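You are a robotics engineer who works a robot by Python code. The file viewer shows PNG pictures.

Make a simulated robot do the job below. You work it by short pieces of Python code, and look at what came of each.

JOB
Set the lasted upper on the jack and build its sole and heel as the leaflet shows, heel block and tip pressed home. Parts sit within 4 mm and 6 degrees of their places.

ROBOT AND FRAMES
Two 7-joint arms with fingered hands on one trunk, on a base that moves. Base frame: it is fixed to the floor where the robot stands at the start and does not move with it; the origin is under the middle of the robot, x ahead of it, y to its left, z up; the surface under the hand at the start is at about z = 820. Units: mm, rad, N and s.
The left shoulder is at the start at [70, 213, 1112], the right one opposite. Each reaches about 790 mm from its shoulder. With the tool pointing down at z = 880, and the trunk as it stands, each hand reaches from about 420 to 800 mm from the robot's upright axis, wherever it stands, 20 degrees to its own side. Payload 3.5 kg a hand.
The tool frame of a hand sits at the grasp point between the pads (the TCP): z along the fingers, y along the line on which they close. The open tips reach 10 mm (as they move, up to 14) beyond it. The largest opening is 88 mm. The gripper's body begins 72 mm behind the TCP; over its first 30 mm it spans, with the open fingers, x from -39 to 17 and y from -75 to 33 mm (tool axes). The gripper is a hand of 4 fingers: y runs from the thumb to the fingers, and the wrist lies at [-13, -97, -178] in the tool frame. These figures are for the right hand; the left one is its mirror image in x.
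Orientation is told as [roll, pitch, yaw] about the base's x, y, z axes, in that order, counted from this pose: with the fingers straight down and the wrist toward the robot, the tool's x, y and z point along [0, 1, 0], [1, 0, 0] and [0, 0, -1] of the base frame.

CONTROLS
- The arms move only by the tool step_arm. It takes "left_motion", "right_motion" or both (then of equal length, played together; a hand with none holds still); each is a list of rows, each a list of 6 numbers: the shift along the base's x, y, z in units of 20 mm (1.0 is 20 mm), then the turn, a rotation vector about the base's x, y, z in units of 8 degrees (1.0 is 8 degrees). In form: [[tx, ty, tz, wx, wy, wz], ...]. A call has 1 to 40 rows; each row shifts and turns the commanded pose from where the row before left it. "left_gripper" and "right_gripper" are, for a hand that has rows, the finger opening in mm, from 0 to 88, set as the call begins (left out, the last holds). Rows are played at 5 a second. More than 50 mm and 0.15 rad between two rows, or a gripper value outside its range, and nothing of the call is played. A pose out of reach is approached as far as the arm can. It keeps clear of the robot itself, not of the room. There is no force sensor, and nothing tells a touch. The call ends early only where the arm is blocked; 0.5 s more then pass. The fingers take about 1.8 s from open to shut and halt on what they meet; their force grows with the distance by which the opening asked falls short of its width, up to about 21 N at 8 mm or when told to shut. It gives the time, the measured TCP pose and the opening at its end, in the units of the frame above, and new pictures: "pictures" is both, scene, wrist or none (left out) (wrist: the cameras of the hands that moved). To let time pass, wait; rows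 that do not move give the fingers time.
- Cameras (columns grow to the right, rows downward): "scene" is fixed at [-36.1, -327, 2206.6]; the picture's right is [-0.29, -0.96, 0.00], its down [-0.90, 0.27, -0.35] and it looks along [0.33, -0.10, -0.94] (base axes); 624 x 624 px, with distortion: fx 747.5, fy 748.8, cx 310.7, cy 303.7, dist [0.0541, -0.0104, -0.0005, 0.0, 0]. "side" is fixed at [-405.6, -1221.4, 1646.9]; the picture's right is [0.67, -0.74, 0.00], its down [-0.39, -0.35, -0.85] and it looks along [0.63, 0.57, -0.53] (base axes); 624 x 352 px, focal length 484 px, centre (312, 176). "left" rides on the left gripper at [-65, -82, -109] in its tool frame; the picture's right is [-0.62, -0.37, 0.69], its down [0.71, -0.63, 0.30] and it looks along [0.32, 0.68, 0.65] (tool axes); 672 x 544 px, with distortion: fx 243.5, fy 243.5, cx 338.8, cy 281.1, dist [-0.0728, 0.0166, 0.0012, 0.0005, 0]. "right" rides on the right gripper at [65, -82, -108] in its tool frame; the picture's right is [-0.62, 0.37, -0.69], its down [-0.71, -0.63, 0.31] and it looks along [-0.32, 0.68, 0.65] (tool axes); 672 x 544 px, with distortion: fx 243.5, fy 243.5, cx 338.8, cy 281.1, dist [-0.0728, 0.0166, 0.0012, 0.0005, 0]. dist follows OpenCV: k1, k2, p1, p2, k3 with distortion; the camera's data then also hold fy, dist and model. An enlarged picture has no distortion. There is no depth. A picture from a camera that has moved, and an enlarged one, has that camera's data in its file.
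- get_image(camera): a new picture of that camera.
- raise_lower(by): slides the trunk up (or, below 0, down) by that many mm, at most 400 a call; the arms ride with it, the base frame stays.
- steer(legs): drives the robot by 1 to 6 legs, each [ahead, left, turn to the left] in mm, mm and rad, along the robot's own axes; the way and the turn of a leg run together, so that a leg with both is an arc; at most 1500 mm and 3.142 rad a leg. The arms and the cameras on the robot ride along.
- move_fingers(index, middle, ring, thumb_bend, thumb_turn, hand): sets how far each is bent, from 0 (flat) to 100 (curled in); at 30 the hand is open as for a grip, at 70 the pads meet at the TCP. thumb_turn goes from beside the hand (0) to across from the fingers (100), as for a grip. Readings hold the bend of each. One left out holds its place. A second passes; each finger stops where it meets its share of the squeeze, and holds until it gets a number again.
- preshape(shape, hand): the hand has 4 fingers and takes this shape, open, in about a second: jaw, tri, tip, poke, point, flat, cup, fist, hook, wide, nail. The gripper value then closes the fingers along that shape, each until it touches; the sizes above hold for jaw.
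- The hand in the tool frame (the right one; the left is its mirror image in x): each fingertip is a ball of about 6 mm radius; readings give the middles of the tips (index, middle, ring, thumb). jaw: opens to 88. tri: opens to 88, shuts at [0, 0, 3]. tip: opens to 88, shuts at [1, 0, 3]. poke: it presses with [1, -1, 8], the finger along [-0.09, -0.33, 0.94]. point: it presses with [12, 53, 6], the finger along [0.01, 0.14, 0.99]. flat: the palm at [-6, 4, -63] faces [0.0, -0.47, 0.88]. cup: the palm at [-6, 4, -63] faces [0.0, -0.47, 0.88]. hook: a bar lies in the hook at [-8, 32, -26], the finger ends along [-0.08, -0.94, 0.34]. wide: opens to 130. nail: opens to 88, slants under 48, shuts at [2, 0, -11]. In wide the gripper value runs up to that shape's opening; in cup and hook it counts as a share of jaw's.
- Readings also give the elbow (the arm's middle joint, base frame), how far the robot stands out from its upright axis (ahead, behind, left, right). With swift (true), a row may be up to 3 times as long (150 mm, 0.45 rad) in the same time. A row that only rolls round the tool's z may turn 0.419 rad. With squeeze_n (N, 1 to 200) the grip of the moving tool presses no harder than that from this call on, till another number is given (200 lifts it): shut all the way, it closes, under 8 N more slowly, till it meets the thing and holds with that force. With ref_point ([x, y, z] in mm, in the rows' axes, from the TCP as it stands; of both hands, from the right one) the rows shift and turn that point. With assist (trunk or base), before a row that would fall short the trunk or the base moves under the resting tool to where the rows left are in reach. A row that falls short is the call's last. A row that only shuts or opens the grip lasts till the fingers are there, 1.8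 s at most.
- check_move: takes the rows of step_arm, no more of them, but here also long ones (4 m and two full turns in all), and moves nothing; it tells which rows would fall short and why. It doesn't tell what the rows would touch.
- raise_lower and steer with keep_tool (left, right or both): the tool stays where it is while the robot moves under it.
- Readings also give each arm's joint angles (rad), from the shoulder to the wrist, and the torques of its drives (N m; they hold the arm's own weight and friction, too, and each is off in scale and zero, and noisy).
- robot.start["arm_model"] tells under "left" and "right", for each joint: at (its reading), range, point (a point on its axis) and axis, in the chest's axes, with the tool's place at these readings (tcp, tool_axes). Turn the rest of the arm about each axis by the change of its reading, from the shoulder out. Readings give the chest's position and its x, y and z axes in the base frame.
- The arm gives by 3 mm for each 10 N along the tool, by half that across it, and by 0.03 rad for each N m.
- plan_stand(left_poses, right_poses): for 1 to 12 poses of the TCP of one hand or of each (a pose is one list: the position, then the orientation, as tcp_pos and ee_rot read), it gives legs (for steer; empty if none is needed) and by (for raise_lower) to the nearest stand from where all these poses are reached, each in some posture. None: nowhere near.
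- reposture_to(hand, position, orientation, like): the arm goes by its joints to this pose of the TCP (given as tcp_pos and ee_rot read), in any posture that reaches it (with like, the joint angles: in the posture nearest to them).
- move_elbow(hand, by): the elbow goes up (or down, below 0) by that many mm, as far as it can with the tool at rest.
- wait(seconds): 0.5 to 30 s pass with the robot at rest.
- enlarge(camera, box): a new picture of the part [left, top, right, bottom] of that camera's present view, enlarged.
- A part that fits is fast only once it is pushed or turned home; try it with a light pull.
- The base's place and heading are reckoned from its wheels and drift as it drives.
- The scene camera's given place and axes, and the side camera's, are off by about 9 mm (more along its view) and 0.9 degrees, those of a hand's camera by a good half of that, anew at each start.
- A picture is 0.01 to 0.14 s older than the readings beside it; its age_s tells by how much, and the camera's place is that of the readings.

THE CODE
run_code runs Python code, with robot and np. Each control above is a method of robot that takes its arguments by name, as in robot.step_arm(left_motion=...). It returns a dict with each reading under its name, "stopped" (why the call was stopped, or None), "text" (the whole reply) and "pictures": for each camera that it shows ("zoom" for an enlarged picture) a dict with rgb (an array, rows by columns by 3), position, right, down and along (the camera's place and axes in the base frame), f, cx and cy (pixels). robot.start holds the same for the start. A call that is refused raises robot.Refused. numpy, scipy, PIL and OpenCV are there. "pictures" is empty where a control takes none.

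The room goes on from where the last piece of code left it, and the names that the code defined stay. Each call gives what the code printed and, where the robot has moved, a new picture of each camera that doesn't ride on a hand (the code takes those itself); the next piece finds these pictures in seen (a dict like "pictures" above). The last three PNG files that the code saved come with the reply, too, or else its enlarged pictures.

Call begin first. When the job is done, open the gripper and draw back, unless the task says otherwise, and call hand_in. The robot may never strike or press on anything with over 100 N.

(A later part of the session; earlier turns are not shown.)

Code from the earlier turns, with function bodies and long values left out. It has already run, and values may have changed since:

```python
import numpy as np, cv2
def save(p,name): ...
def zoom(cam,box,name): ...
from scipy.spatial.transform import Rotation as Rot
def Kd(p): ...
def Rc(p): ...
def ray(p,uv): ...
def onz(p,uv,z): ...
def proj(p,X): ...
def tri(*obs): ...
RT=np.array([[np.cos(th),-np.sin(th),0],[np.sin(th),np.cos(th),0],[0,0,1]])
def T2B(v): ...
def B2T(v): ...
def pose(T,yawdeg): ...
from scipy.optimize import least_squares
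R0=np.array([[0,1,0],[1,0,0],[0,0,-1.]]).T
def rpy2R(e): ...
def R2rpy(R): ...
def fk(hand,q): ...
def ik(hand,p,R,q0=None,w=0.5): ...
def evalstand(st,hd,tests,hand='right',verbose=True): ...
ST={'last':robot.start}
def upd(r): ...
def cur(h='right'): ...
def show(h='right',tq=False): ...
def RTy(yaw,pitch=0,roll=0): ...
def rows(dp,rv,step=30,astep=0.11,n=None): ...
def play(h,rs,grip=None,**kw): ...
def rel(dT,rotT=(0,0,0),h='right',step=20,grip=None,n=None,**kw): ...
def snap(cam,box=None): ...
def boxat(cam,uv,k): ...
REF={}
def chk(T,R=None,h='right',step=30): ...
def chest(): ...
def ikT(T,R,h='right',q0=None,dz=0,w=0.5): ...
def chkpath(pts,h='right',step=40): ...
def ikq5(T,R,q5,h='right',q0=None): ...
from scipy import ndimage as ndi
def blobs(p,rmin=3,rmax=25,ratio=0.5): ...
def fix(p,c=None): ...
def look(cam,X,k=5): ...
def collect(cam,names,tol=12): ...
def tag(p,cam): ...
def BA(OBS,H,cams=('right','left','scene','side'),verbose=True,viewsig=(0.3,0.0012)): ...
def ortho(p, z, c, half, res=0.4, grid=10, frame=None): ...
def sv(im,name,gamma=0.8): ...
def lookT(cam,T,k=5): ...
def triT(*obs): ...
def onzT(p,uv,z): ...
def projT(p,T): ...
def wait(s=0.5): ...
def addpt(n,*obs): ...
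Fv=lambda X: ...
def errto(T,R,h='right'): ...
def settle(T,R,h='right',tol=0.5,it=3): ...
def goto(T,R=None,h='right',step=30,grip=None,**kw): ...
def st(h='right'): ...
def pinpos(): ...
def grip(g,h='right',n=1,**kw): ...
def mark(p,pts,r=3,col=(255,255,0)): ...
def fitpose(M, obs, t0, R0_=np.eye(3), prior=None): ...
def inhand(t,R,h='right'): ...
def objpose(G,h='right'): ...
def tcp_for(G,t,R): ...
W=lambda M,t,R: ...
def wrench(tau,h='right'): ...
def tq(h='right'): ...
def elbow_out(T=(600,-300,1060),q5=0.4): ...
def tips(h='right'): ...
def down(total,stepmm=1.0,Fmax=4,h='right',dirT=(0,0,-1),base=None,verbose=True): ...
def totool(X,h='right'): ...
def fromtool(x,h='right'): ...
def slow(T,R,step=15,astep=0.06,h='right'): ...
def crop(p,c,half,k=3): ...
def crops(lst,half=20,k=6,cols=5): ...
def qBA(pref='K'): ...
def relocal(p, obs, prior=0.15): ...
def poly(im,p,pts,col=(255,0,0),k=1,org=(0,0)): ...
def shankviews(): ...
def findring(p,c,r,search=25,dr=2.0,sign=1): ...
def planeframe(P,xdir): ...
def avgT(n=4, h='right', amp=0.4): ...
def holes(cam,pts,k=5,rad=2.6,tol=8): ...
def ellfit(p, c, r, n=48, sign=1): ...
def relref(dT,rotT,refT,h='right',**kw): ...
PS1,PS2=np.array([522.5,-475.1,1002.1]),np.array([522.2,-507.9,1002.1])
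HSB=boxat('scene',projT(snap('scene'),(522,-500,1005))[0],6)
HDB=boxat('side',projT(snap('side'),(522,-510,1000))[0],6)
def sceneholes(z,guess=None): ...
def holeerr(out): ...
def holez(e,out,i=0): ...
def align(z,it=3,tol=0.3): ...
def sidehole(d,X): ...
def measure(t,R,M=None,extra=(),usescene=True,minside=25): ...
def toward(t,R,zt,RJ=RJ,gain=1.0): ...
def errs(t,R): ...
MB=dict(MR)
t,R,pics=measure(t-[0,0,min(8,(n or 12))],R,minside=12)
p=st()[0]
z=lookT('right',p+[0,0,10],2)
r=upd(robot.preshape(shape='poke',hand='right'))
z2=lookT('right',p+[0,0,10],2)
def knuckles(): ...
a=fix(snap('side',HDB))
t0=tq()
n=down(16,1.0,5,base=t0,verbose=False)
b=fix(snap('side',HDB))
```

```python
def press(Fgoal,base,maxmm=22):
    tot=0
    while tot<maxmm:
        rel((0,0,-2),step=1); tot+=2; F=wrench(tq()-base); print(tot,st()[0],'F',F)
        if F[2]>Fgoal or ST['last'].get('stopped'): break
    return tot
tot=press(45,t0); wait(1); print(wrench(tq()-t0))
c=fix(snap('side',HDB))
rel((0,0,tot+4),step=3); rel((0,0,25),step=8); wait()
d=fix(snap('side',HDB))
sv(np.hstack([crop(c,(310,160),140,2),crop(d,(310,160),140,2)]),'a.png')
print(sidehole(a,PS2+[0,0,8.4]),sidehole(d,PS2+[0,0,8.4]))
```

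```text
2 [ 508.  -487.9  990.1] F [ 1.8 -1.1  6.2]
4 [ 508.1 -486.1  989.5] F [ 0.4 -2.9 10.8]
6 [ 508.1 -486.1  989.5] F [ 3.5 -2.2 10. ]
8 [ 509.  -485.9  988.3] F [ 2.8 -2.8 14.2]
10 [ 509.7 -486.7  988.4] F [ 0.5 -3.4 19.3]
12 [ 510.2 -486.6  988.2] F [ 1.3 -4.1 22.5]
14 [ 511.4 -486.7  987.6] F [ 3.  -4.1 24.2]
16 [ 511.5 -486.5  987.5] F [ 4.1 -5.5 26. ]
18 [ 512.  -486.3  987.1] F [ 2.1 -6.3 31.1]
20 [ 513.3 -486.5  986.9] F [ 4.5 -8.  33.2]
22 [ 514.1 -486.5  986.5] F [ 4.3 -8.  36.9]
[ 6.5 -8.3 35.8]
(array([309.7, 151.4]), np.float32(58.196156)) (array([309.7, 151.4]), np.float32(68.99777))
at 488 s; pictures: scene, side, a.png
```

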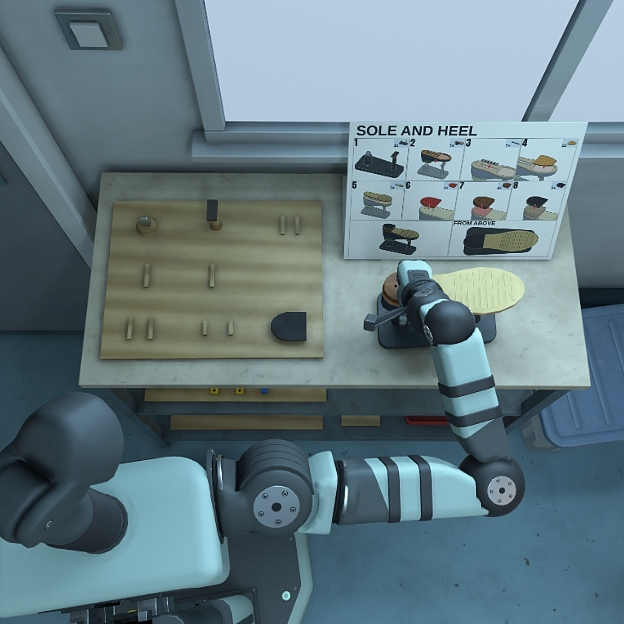

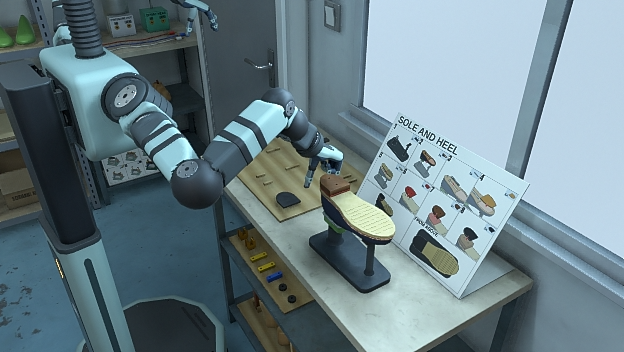

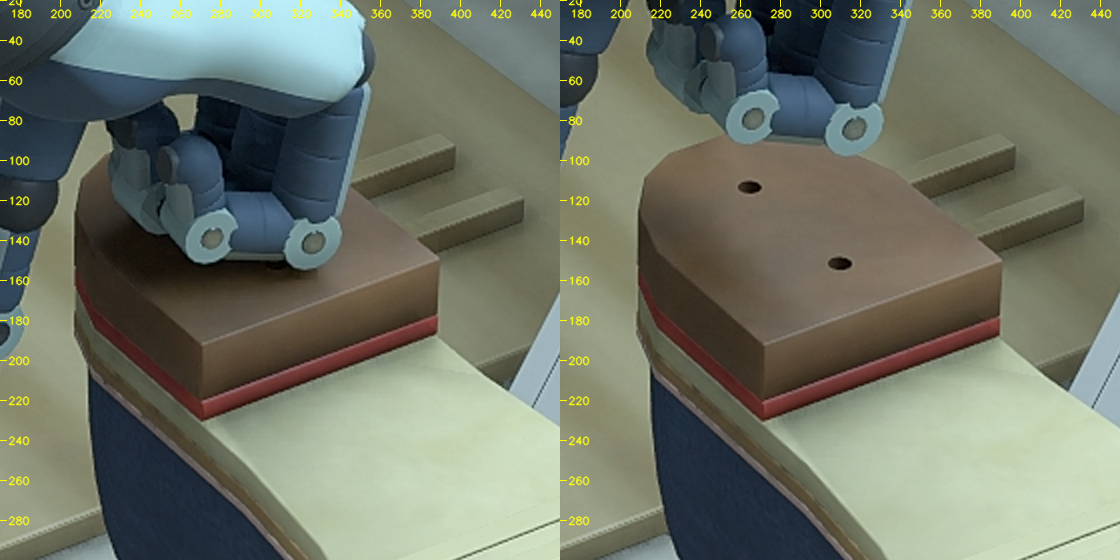

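```python
rel((0,0,22),step=8)
upd(robot.preshape(shape='tri',hand='right')); grip(76,squeeze_n=200)
goto((522.3,-495,1030),RTy(-0.5),step=10); a=avgT(2); rel((522.3-a[0],-495-a[1],1007.5-a[2]),step=5); wait(); show()
grip(0,squeeze_n=3)
a=fix(snap('side',HDB)); rel((0,0,0.5)); t0=tq()
def shift(a,b,box):
    x0,y0,x1,y1=box; A=a['rgb'][y0:y1,x0:x1].astype(np.float32).mean(2); B=b['rgb'][y0:y1,x0:x1].astype(np.float32).mean(2)
    w=np.eye(2,3,dtype=np.float32); cv2.findTransformECC(A,B,w,cv2.MOTION_TRANSLATION,(3,100,1e-5),None,3); return w[:,2].round(2).tolist()
for i in range(4):
    rel((0,0,1)); b=fix(snap('side',HDB))
    print(st()[0],wrench(tq()-t0),'block',shift(a,b,(285,138,335,195)),'lift/sole',shift(a,b,(262,222,320,262)),'upper',shift(a,b,(205,230,260,330)))
sv(np.hstack([crop(a,(310,180),130,2),crop(b,(310,180),130,2)]),'a.png')
rel((0,0,-4),step=2); grip(76); show()
```

```text
gap 74.0 tips [[7.1, 43.8, 3.3], [-8.3, 44.7, 3.7], [-21.1, -4.9, -46.5], [-0.2, -45.1, 2.1]] bend [35.0, 35.0, 95.0, 37.0, 98.0]
right T [ 521.5 -495.2 1006.9] rpyT [-0.5 -0.2 -0.6] gap 74.0 q [2.06, 1.77, 1.37, 2.0, 1.26, 0.21, -1.25] t 494.5 
gap 54.0 tips [[7.0, 35.0, 3.3], [-7.2, 34.9, 3.5], [-20.7, -4.9, -50.8], [-0.8, -33.1, 2.1]] bend [44.0, 44.0, 98.0, 47.0, 99.0]
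[ 521.3 -495.4 1006.8] [ 0.1  0.  -1.6] block [-1.090000033378601, 0.3799999952316284] lift/sole [-0.9399999976158142, 0.49000000953674316] upper [-0.5600000023841858, 0.27000001072883606]
[ 521.4 -495.5 1006.9] [ 0.4  0.3 -2.8] block [-1.1799999475479126, 0.4399999976158142] lift/sole [-1.0199999809265137, 0.5400000214576721] upper [-0.6299999952316284, 0.3100000023841858]
[ 521.7 -497.2 1009.2] [ 0.   1.  -2.3] block [-0.9300000071525574, 0.3199999928474426] lift/sole [-0.699999988079071, 0.4300000071525574] upper [-0.4399999976158142, 0.25999999046325684]
[ 522.3 -496.7 1010.2] [ 0.   0.9 -2.9] block [-0.5099999904632568, 0.20000000298023224] lift/sole [-0.28999999165534973, 0.1899999976158142] upper [-0.20000000298023224, 0.14000000059604645]
gap 75.0 tips [[7.7, 43.9, 3.9], [-7.7, 43.8, 2.7], [-20.6, -5.0, -47.4], [0.2, -44.8, 1.8]] bend [36.0, 35.0, 95.0, 37.0, 98.0]
right T [ 521.4 -495.6 1006.6] rpyT [-0.5 -0.1 -0.6] gap 75.0 q [2.06, 1.77, 1.38, 2.0, 1.26, 0.21, -1.25] t 501.3
at 501 s; pictures: scene, side, a.png
```

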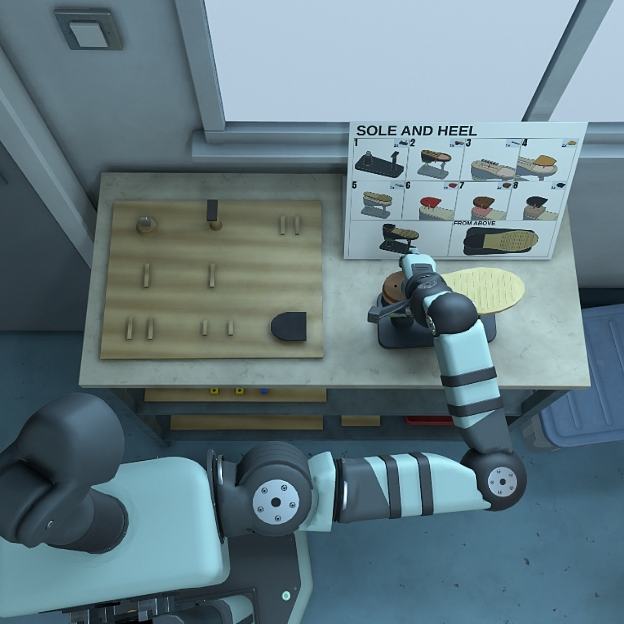

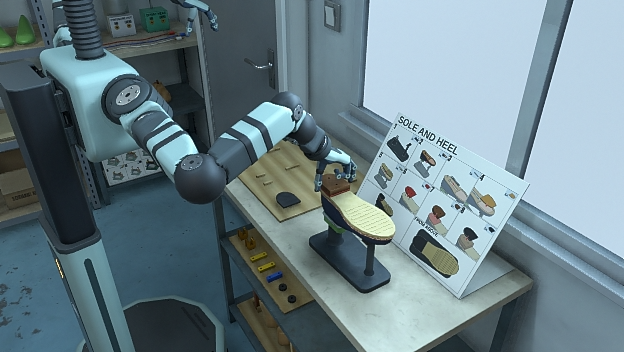

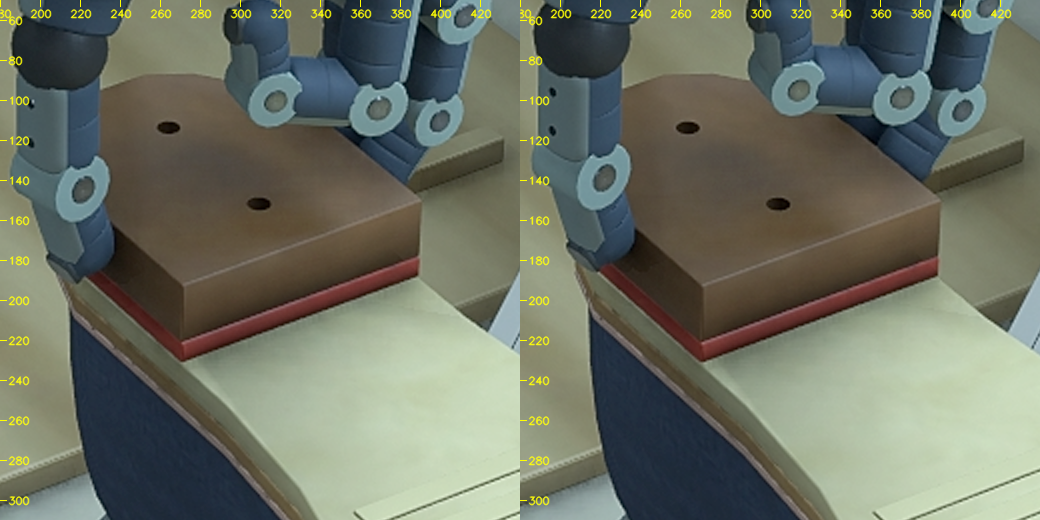

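```python
rel((0,0,55),step=10); wait()
blk=(fix(snap('side',HDB)),)
goto((550,-400,1065),RTy(0))
blk=blk+(fix(snap('scene',HSB)),)
elbow_out()
goto((520,-330,930),RTy(15)); wait(); show()
n1=lookT('right',(505,-290,840),3.5); sv(n1,'a.png')
goto((510,-215,890),RTy(-15,pitch=-10)); wait(); show()
n2=lookT('right',(505,-290,840),3.5); sv(n2,'b.png')
n3=lookT('side',(505,-290,840),6); sv(crop(n3,(312,176),110,4),'c.png')
```

```text
right T [ 600.2 -299.5 1059.8] rpyT [-0.2  0.3  5. ] gap 75.0 q [2.77, 0.56, 0.12, 2.08, 0.42, 0.01, -0.39] t 509.0 
right T [ 519.  -330.8  929.7] rpyT [ 0.1 -0.1 14.8] gap 75.0 q [2.65, 0.88, -0.16, 2.29, 0.14, 0.39, -0.92] t 511.1 
right T [ 510.1 -214.5  891.1] rpyT [ -0.1 -10.4 -14.8] gap 75.0 q [2.03, -0.08, 0.44, 2.33, 1.14, 0.75, 1.16] t 513.2
at 513 s; pictures: scene, side, a.png, b.png, c.png
```

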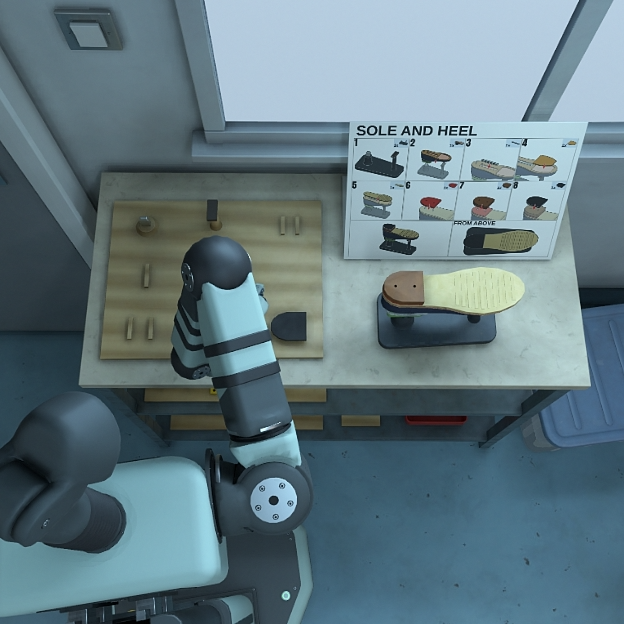

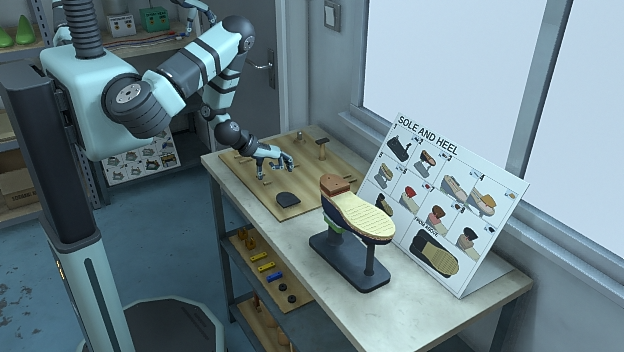

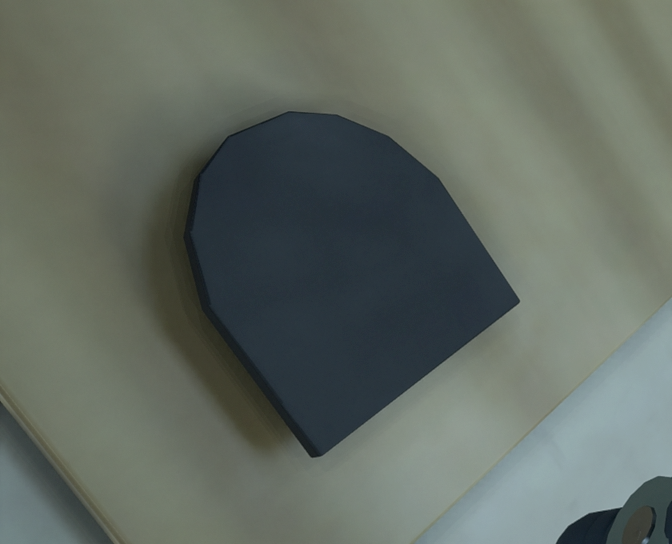

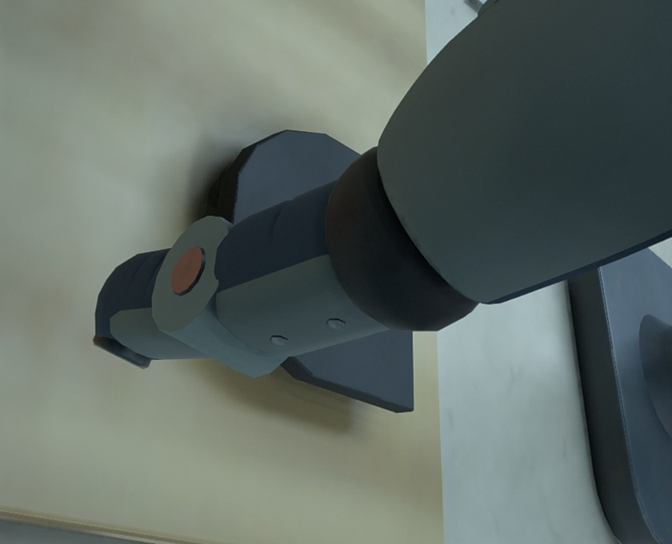

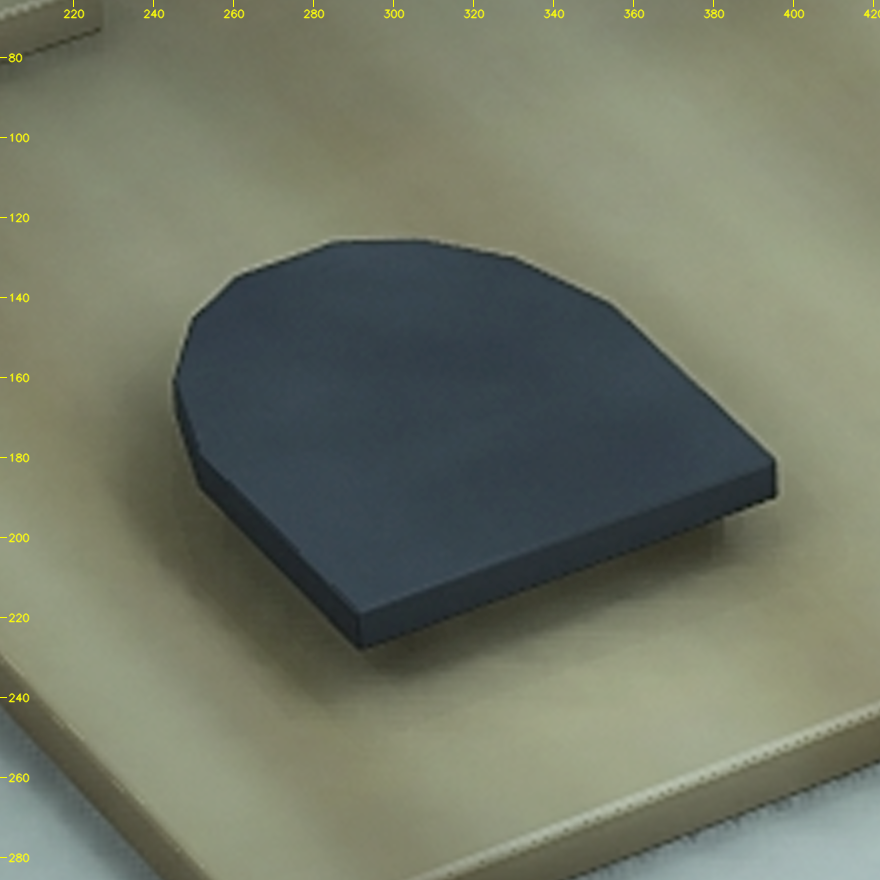

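```python
NP={'f':triT((n1,(520,300.5)),(n3,(395.5,180.5)),(REF['scB'],(565.5,240))),'n':triT((n1,(320,456)),(n2,(413,407)),(n3,(291.3,219)),(REF['scB'],(565.5,394))),
'f2':triT((n1,(441,179)),(n3,(354.5,141)),(REF['scB'],(458,240)))}
for k,v in NP.items(): print(k,v)
zt=np.mean([v[0][2] for v in NP.values()])
cN=(NP['f'][0]+NP['n'][0])/2
im=[ortho(fix(p),zt,(cN[0],cN[1]+35),(40,45),0.2) for p in (n1,REF['scB'])]+[ortho(fix(blk[1]),1010.5,(522.1,-523.7+35),(40,45),0.2)]
sv(np.hstack(im),'a.png',0.7)
print([projT(n3,NP['n'][0]-[0,0,h_])[0].round(1).tolist() for h_ in (4,5,6)])
```

```text
f (array([ 533.6, -319.9,  844.1]), [0.2, 0.2, 0.3])
n (array([ 477.1, -319.7,  843.2]), [1.1, 1.3, 0.7, 0.2])
f2 (array([ 533.5, -281.9,  844.9]), [0.5, 0.3, 0.5])
[[292.8, 226.6], [292.8, 228.3], [292.9, 230.1]]
at 513 s; pictures: a.png
```

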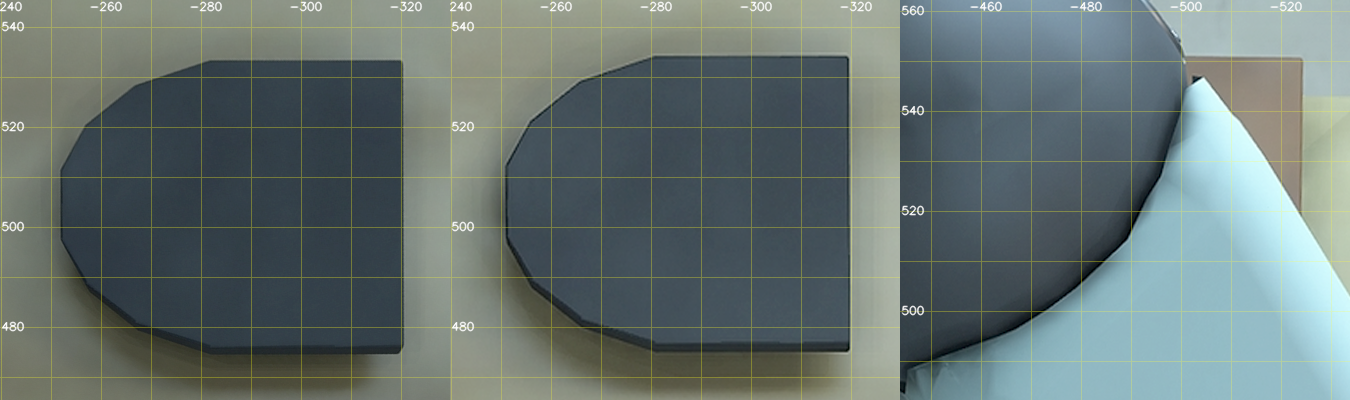

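```python
On=np.array([505.1,-304.0,844.2]); Rn=np.eye(3)
MN={'f':[28.7,-15.7,0],'f2':[28.7,22.5,0],'f3':[23.7,37.6,0],'f4':[15.8,47.6,0],'f5':[7,52.7,0],'n5':[-7,52.7,0],'n4':[-15.8,47.6,0],'n3':[-23.7,37.6,0],'n2':[-28.7,22.5,0],'n':[-28.7,-15.7,0]}
MN={k:np.array(v,float) for k,v in MN.items()}
tcpN=On+[0,11,-1.6]
rel((0,0,15)); goto(tcpN+[0,0,35],RTy(0,pitch=-1),step=20); wait(); show()
z=lookT('right',On+[0,15,0],2.8); sv(mark(z,np.r_[W(MN,On,Rn),tips()]),'a.png',0.7)
rel((0,0,-28),step=8); a=avgT(); print(a); rel(tcpN-a,step=3); wait(); print((tips()-On))
grip(0,squeeze_n=6); print(tips()-On)
q0=fix(snap('right'))
rel((0,0,18),step=3); wait(1); show(); print(ST['last']['right_fingertips'])
q1=fix(snap('right'))
tn=On+[0,0,18]
z=lookT('right',tn+[0,15,0],2.8); sv(mark(z,np.r_[W(MN,tn,Rn),tips()]),'b.png',0.7)
sd=lookT('side',tn,6); sv(crop(mark(sd,W(MN,tn,Rn),1),(312,176),110,4),'c.png',0.7)
```

```text
right T [ 503.2 -293.7  874.9] rpyT [-0.1 -0.8  0. ] gap 75.0 q [2.22, 0.71, 0.13, 2.33, 0.28, 0.8, -0.41] t 516.4 
[ 503.8 -293.3  848.4]
[[ 44.1  18.3  -5.2]
 [ 44.    2.9  -4. ]
 [ -5.5  -9.9  45.5]
 [-44.6  10.8  -4.3]]
gap 53.1 tips [[7.4, 31.8, 3.1], [-8.1, 33.0, 2.9], [-20.8, -5.2, -51.0], [0.6, -34.0, 1.9]] bend [46.0, 46.0, 98.0, 46.0, 100.0]
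[[ 31.9  18.   -4.6]
 [ 33.1   2.5  -4.4]
 [ -5.8 -10.1  49.1]
 [-33.9  11.2  -4.2]]
right T [ 503.9 -294.   862.3] rpyT [-0.2 -0.7 -0. ] gap 53.4 q [2.15, 0.73, 0.16, 2.3, 0.25, 0.82, -0.45] t 525.0 
[[7.4, 31.8, 3.1], [-8.1, 33.0, 2.9], [-22.0, -4.5, -54.2], [0.0, -33.7, 2.6]]
at 525 s; pictures: scene, side, a.png, b.png, c.png
```

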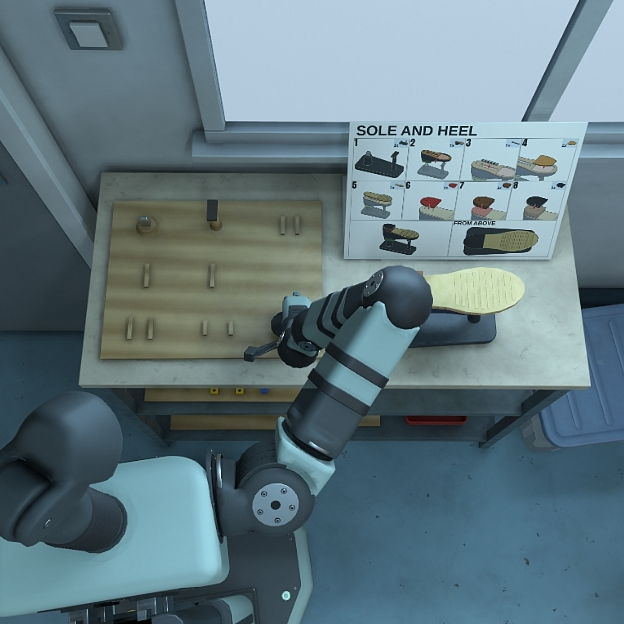

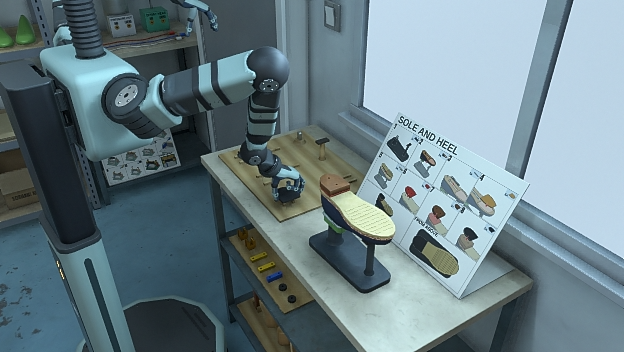

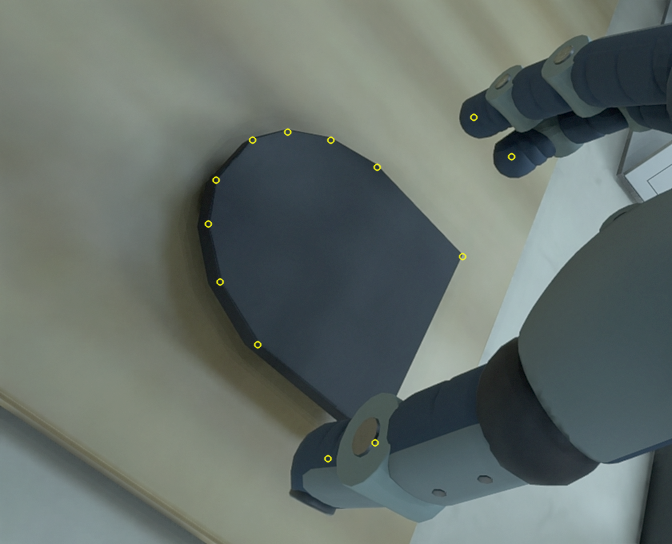

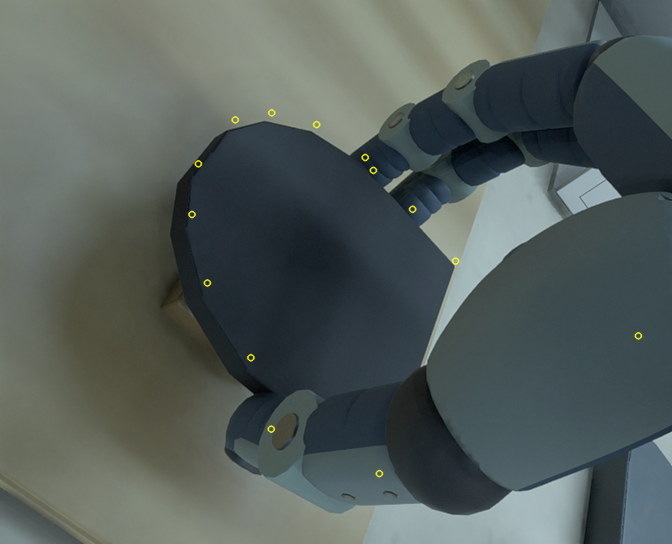

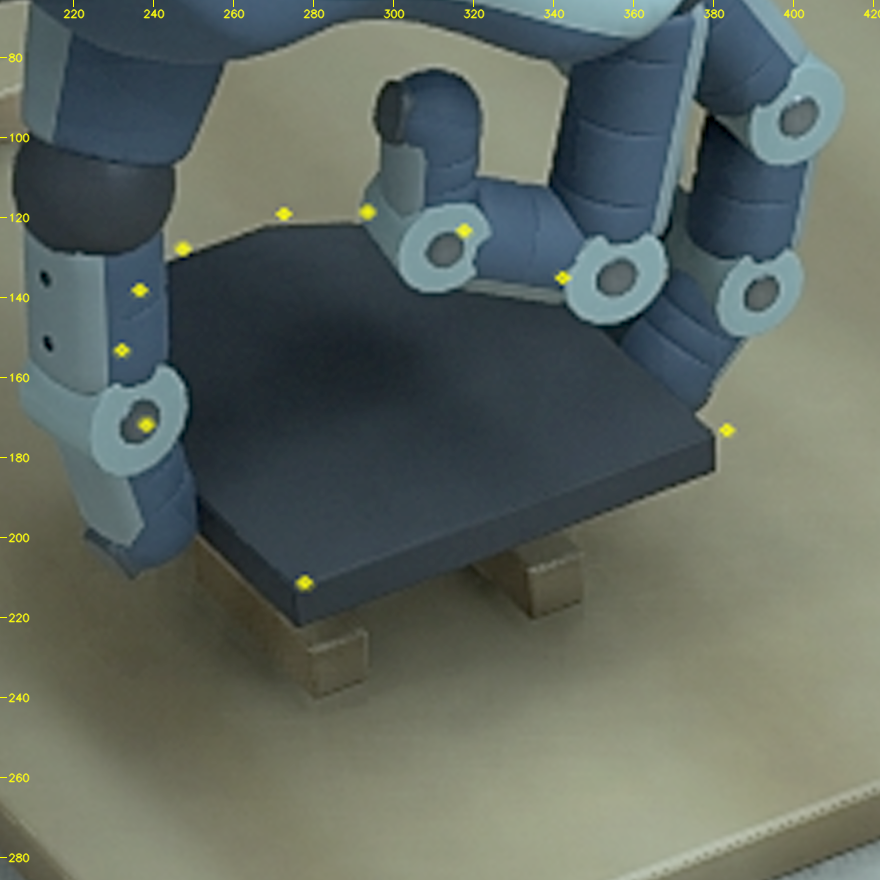

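```python
Rtilt=RT@Rot.from_rotvec(np.radians(47)*np.array([-0.86,0.52,0])).as_matrix()@RT.T@RTy(0)
chkpath([((560,-290,980),RTy(0)),((570,-290,1000),Rtilt)])
slow((560,-290,980),RTy(0)); slow((570,-290,1000),Rtilt); wait(); show(); print(ST['last']['right_fingertips'])
p=st()[0]
ud=lookT('side',p,6); uz=lookT('right',fromtool([4,0,0]),2.8); sv(crop(ud,(312,176),110,4),'a.png',0.55); sv(uz,'b.png',0.7)
```

```text
[4, 10] every row is in reach
right T [ 570.6 -290.   999.5] rpyT [-42.4  22.3  -8.8] gap 53.8 q [2.33, -0.06, 0.29, 1.78, 0.92, -0.34, -0.28] t 531.5 
[[7.6, 32.7, 3.1], [-8.1, 33.0, 2.9], [-22.6, -3.4, -54.8], [0.0, -33.7, 2.6]]
at 532 s; pictures: scene, side, a.png, b.png
```

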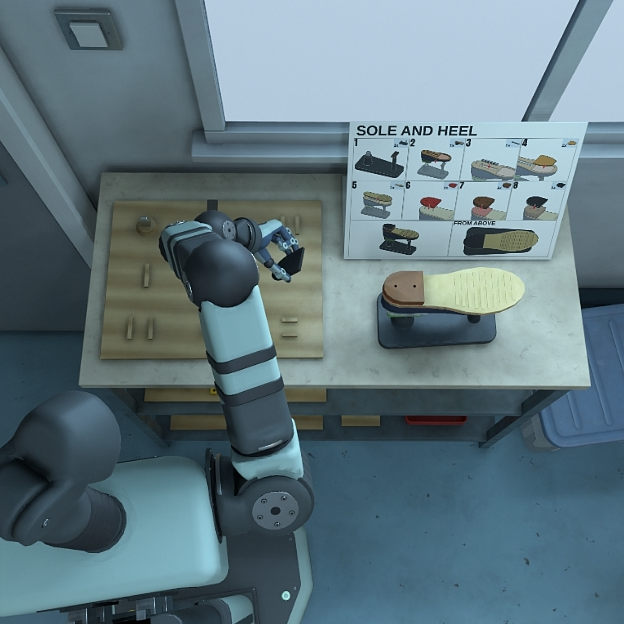

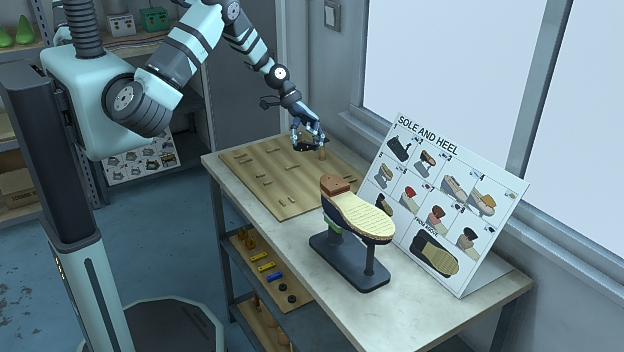

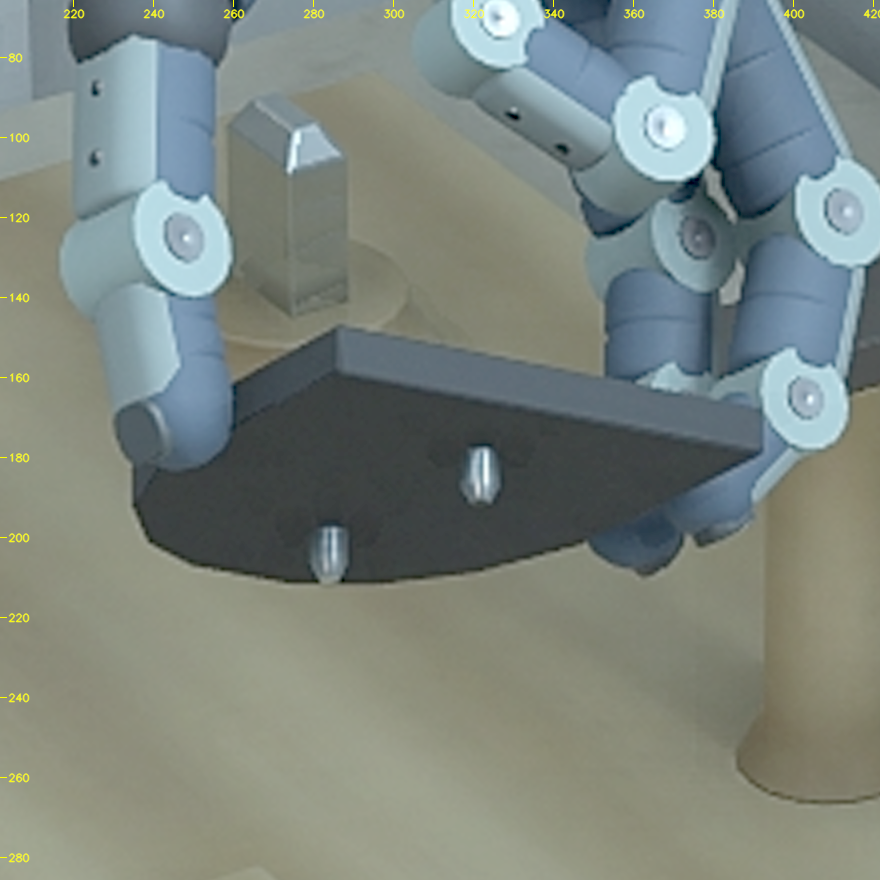

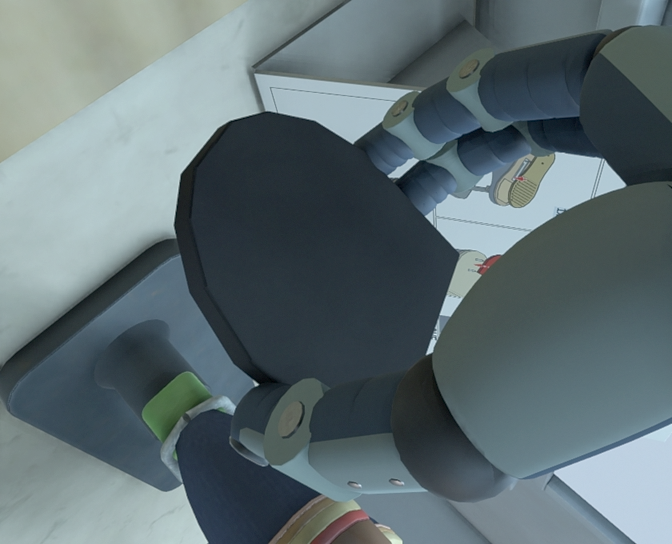

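```python
MN2=dict(MN); MN2['nb']=MN['n']+[0,0,-5]; MN2['fb']=MN['f']+[0,0,-5]
t0_,R0_=fromtool([-11,-1,-1.5]),RT.T@cur()[1]@R0.T
t,R=fitpose(MN2,[('f',uz,(459,256)),('f3',uz,(316,121)),('f4',uz,(266,111.5)),('f5',uz,(230,121)),('n5',uz,(194,166)),('n4',uz,(189,216)),('n3',uz,(203,284)),('n2',uz,(246,358)),('n',ud,(286.5,146.7)),('nb',ud,(286,158)),('f',ud,(391.5,166.5)),('fb',ud,(392,178))],t0_,R0_)
udr=relocal(ud,[(t+R@MN2[k],uv) for k,uv in (('n',(286.5,146.7)),('nb',(286,158)),('f',(391.5,166.5)),('fb',(392,178)))])
pegs=[[0,0,-5],[0,0,-11],[0,33,-5],[0,33,-11]]
print(projT(udr,W(np.array(pegs,float),t,R)))
im=crop(ud,(312,176),90,5)
for u in projT(udr,W(np.array(pegs+[MN2[k] for k in('n','nb','f','fb')],float),t,R)): cv2.drawMarker(im,tuple(np.round((u-[222,86])*5+2).astype(int).tolist()),(255,0,0),cv2.MARKER_CROSS,9,1)
sv(im,'a.png',0.55); sv(mark(uz,W(MN,t,R),2),'b.png',0.55)
G=inhand(t,R); print(G)
```

```text
pose [ 572.3 -296.8 1006.9] rpy [-43.76, 22.82, -8.68] res [0.09, 0.41, 0.46, 0.3, 0.29, 0.42, 0.11, 0.36, 0.35, 0.27, 0.78, 0.52]
relocal side [-0.  -0.7  0.1]
[[321.6 177.5]
 [321.9 189.9]
 [284.7 197.8]
 [284.9 209.9]]
(array([-10.1,  -0.3,  -1.4]), array([[ 0.,  1.,  0.],
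       [ 1., -0.,  0.],
       [ 0.,  0., -1.]]))
at 532 s; pictures: a.png, b.png
```

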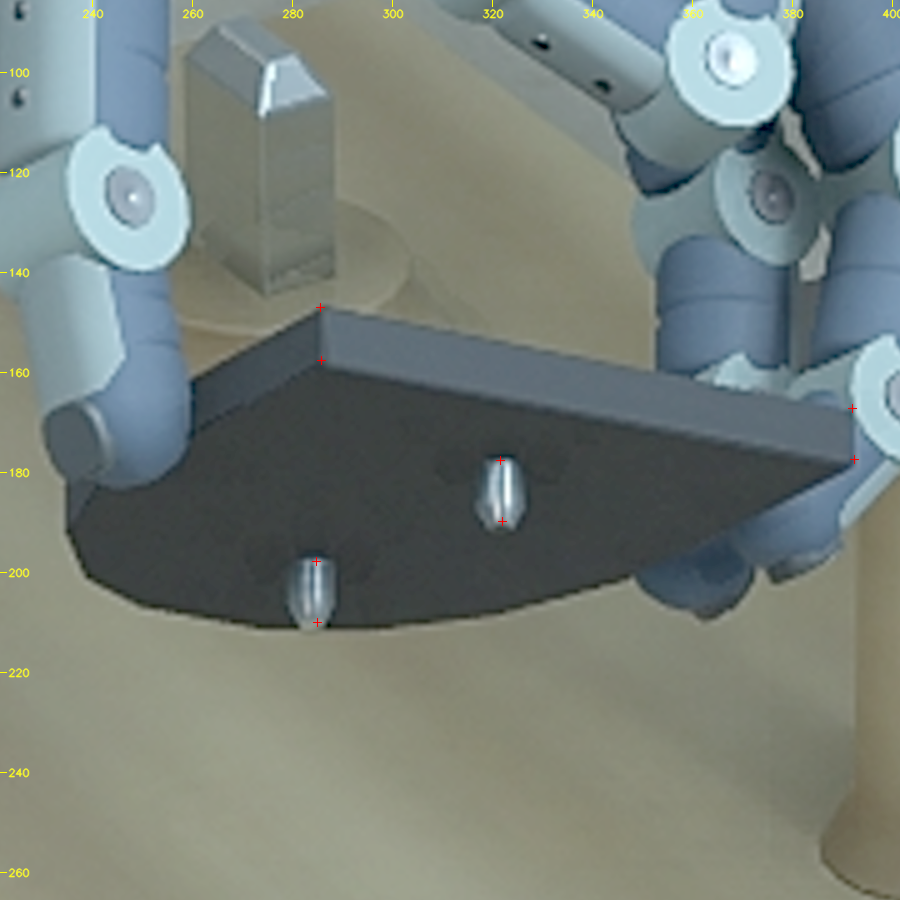

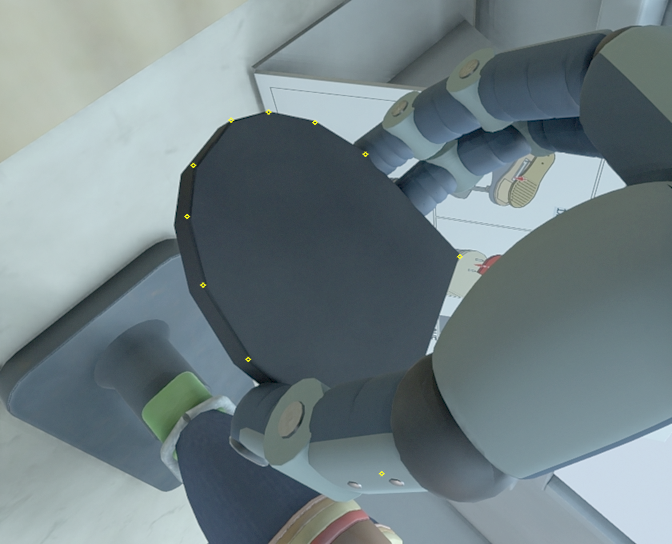

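```python
from scipy.spatial import ConvexHull
V=np.array(list(MN.values())); V=np.r_[V,V+[0,0,-5.0]]
def silfit(pics,t,R,V=V,search=(8,4,3),minc=25,draw=None):
    x=np.zeros(9)
    def verts(x): return (Rot.from_rotvec(x[3:6]).as_matrix()@R@V.T).T+t+x[:3]
    fx=[fix(p) for p in pics]
    def pr(p,P,x):
        Xc=((P-(x[6:9] if p['cam']=='right' else 0))@RT.T-p['position'])@Rc(p); return Xc[:,:2]/Xc[:,2:]*p['f']+[p['cx'],p['cy']],Xc[:,2].mean()/p['f']
    for s in search:
        data=[]
        for p in fx:
            g=cv2.GaussianBlur(p['rgb'].astype(np.float32).mean(2),(0,0),0.7); U,mm=pr(p,verts(x),x); hv=ConvexHull(U).vertices
            sp=s*(1.6 if p['cam']=='right' else 0.8); rr=np.arange(-sp,sp+.01,0.25)
            for a,b in zip(hv,np.roll(hv,-1)):
                d=U[b]-U[a]; L=np.linalg.norm(d); nrm=np.array([d[1],-d[0]])/L
                for w in np.arange(2.5,L-2,3 if p['cam']!='right' else 6):
                    c=U[a]+d*w/L
                    if not(15<c[0]<g.shape[1]-15 and 15<c[1]<g.shape[0]-15): continue
                    I=ndi.map_coordinates(g,[c[1]+rr*nrm[1],c[0]+rr*nrm[0]],order=1); D=np.gradient(I); k=D.argmax()
                    if k<4 or k>len(rr)-5: continue
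                    lo,hi=I[max(k-8,0)],I[min(k+8,len(I)-1)]
                    if hi-lo<minc or lo>95: continue
                    ww=np.maximum(D[k-4:k+5],0); off=(rr[k-4:k+5]*ww).sum()/ww.sum()
                    data.append((p,a,b,c+off*nrm,mm))
        def f(x):
            Us={id(p):pr(p,verts(x),x)[0] for p in fx}; out=[]
            for p,a,b,c,mm in data:
                U=Us[id(p)]; d=U[b]-U[a]; out.append((d[0]*(c-U[a])[1]-d[1]*(c-U[a])[0])/np.linalg.norm(d)*mm)
            return np.r_[out,x[6:9]*0.25]
        s_=least_squares(f,x,loss='cauchy',f_scale=0.15,x_scale=[1,1,1,.02,.02,.02,1,1,1]); x=s_.x
    res=s_.fun[:len(data)]; tn=t+x[:3]; Rn=Rot.from_rotvec(x[3:6]).as_matrix()@R
    print('pose',tn,'rpy',Rot.from_matrix(Rn).as_euler('xyz',degrees=True).round(2).tolist(),'cam',x[6:9],{p['cam']:(sum(d[0] is p for d in data),round(float(np.median([abs(r) for r,d in zip(res,data) if d[0] is p] or [0])),2)) for p in fx})
    if draw:
        ims=[]
        for p in fx:
            U,_=pr(p,verts(x),x); c=U.mean(0); half=200 if p['cam']=='right' else (135 if p['cam']=='scene' else 100); k=2 if p['cam']=='side' else 1
            if p['cam']=='scene': half=200
            im=crop(p,c,half,k); org=np.array([int(c[0]-half),int(c[1]-half)])
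            for (pp,a,b,cc,mm),r in zip(data,res):
                if pp is p: cv2.circle(im,tuple(np.round((cc-org)*k).astype(int).tolist()),1,(0,255,0) if abs(r)<0.3 else (255,0,0),-1)
            for u in U[:10]: cv2.drawMarker(im,tuple(np.round((u-org)*k).astype(int).tolist()),(255,255,0),cv2.MARKER_CROSS,5,1)
            ims.append(im)
        sv(np.hstack(ims),draw,0.75)
    return tn,Rn
HB1,HB2=np.array([522.45,-475.1,1010.5]),np.array([522.1,-508.05,1010.5])
def tipmeasure(t,R,draw='a.png',**kw):
    pics=[lookT('right',t+[0,18,0],2.8),fix(snap('scene',HSB)),fix(snap('side',HDB))]
    t,R=silfit(pics,t,R,draw=draw,**kw)
    p1,p2=t+R@[0,32.95,-11],t+R@[0,0,-11]; print('peg errs',(HB1-p1).round(2).tolist(),(HB2-p2).round(2).tolist())
    return t,R,pics,(HB1-p1)[:2],(HB2-p2)[:2]
RJ=Rot.from_euler('z',-0.6,degrees=True).as_matrix()
Tt,Rt_=tcp_for(G,HB2+[0,0,22],RJ); print(Tt)
slow((600,-300,1060),RTy(5))
q,e,P=ikq5((600,-300,1060),RTy(5),0.4); show()
slow((550,-400,1060),Rt_,step=18); slow(Tt+[0,0,12],Rt_); slow(Tt,Rt_,step=6); wait(); show(); print(ST['last']['right_fingertips'])
t,R=objpose(G); print(t)
t,R,pics,e1,e2=tipmeasure(t,R,search=(12,6,3))
```

```text
[ 522.6 -497.9 1031.4]
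right T [ 599.6 -300.6 1059.4] rpyT [ 0.1 -0.3  5. ] gap 54.2 q [2.76, 0.65, 0.19, 2.08, 0.51, 0.04, -0.43] t 534.9 
right T [ 523.2 -499.2 1029.3] rpyT [ 1.6 -0.2 -0.9] gap 53.8 q [2.7, 0.38, -0.96, 2.03, -0.63, -0.05, -0.6] t 540.7 
[[7.2, 32.2, 2.9], [-8.9, 32.7, 4.2], [-22.6, -3.4, -54.8], [-1.4, -34.4, 3.0]]
[ 522.8 -509.3 1030.4]
pose [ 522.6 -509.1 1029.4] rpy [1.95, 0.45, 0.64] cam [ 1.1 -0.6 -1.1] {'right': (37, 0.03), 'scene': (62, 0.03), 'side': (39, 0.04)}
peg errs [0.34, 0.69, -9.01] [-0.37, 0.67, -7.89]
at 541 s; pictures: scene, side, a.png
```

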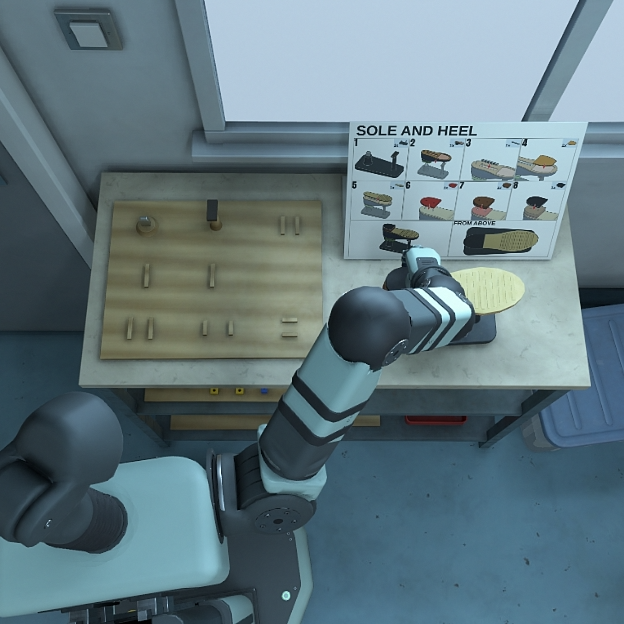

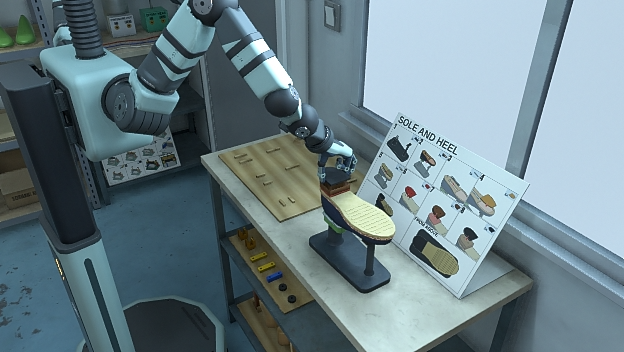

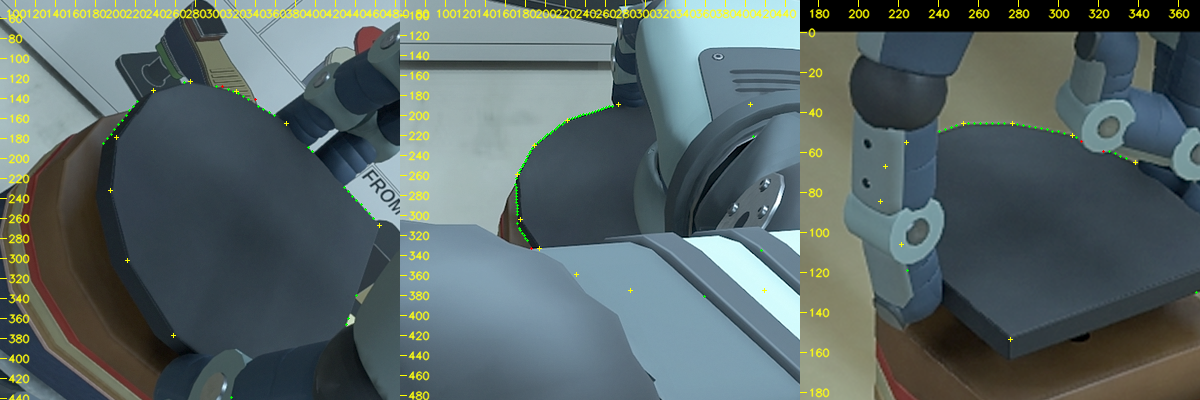

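```python
def gimg(p):
    a=p['rgb'].astype(np.float32); return cv2.GaussianBlur(a.mean(2)+2.0*(a[...,0]-a[...,2]),(0,0),0.8)
def silfit(pics,t,R,V=V,search=(8,4,3),minc=22,draw=None):
    x=np.zeros(9)
    def verts(x): return (Rot.from_rotvec(x[3:6]).as_matrix()@R@V.T).T+t+x[:3]
    fx=[fix(p) for p in pics]; gs={id(p):gimg(p) for p in fx}
    def pr(p,P,x):
        Xc=((P-(x[6:9] if p['cam']=='right' else 0))@RT.T-p['position'])@Rc(p); return Xc[:,:2]/Xc[:,2:]*p['f']+[p['cx'],p['cy']],Xc[:,2].mean()/p['f']
    for s in search:
        data=[]
        for p in fx:
            g=gs[id(p)]; U,mm=pr(p,verts(x),x); hv=ConvexHull(U).vertices
            sp=s*(1.8 if p['cam']=='right' else 0.9); rr=np.arange(-sp,sp+.01,0.25)
            for a,b in zip(hv,np.roll(hv,-1)):
                d=U[b]-U[a]; L=np.linalg.norm(d); nrm=np.array([d[1],-d[0]])/L
                for w in np.arange(2.5,L-2,3 if p['cam']!='right' else 6):
                    c=U[a]+d*w/L
                    if not(15<c[0]<g.shape[1]-15 and 15<c[1]<g.shape[0]-15): continue
                    I=ndi.map_coordinates(g,[c[1]+rr*nrm[1],c[0]+rr*nrm[0]],order=1); D=np.gradient(I); k=D.argmax()
                    if k<4 or k>len(rr)-5: continue
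                    lo,hi=I[max(k-8,0)],I[min(k+8,len(I)-1)]
                    if hi-lo<minc or lo>70: continue
                    ww=np.maximum(D[k-4:k+5],0); off=(rr[k-4:k+5]*ww).sum()/ww.sum()
                    data.append((p,a,b,c+off*nrm,mm))
        def f(x):
            Us={id(p):pr(p,verts(x),x)[0] for p in fx}; out=[]
            for p,a,b,c,mm in data:
                U=Us[id(p)]; d=U[b]-U[a]; out.append((d[0]*(c-U[a])[1]-d[1]*(c-U[a])[0])/np.linalg.norm(d)*mm)
            return np.r_[out,x[6:9]*0.25]
        s_=least_squares(f,x,loss='cauchy',f_scale=0.2,x_scale=[1,1,1,.02,.02,.02,1,1,1]); x=s_.x
    res=s_.fun[:len(data)]; tn=t+x[:3]; Rn=Rot.from_rotvec(x[3:6]).as_matrix()@R
    print('pose',tn,'rpy',Rot.from_matrix(Rn).as_euler('xyz',degrees=True).round(2).tolist(),'cam',x[6:9],{p['cam']:(sum(d[0] is p for d in data),round(float(np.median([abs(r) for r,d in zip(res,data) if d[0] is p] or [0])),2)) for p in fx})
    if draw:
        ims=[]
        for p in fx:
            U,_=pr(p,verts(x),x); c=U.mean(0); half,k=(110,4) if p['cam']=='side' else (220,2)
            if p['cam']=='scene': continue
            im=crop(p,c,half,k); org=np.array([int(c[0]-half),int(c[1]-half)])
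            for (pp,a,b,cc,mm),r in zip(data,res):
                if pp is p: cv2.circle(im,tuple(np.round((cc-org)*k+(k-1)/2).astype(int).tolist()),1,(0,255,0) if abs(r)<0.3 else (255,0,0),-1)
            for u in U[:10]: cv2.drawMarker(im,tuple(np.round((u-org)*k+(k-1)/2).astype(int).tolist()),(255,255,0),cv2.MARKER_CROSS,7,1)
            ims.append(im)
        sv(np.hstack(ims),draw,0.75)
    return tn,Rn
t,R,pics,e1,e2=tipmeasure(t,R,search=(6,4,3))
```

```text
pose [ 522.5 -509.1 1029.2] rpy [2.05, -0.01, 0.68] cam [ 1.3 -0.6 -1.3] {'right': (74, 0.04), 'scene': (66, 0.04), 'side': (70, 0.08)}
peg errs [0.3, 0.67, -8.87] [-0.44, 0.65, -7.7]
at 541 s; pictures: a.png
```

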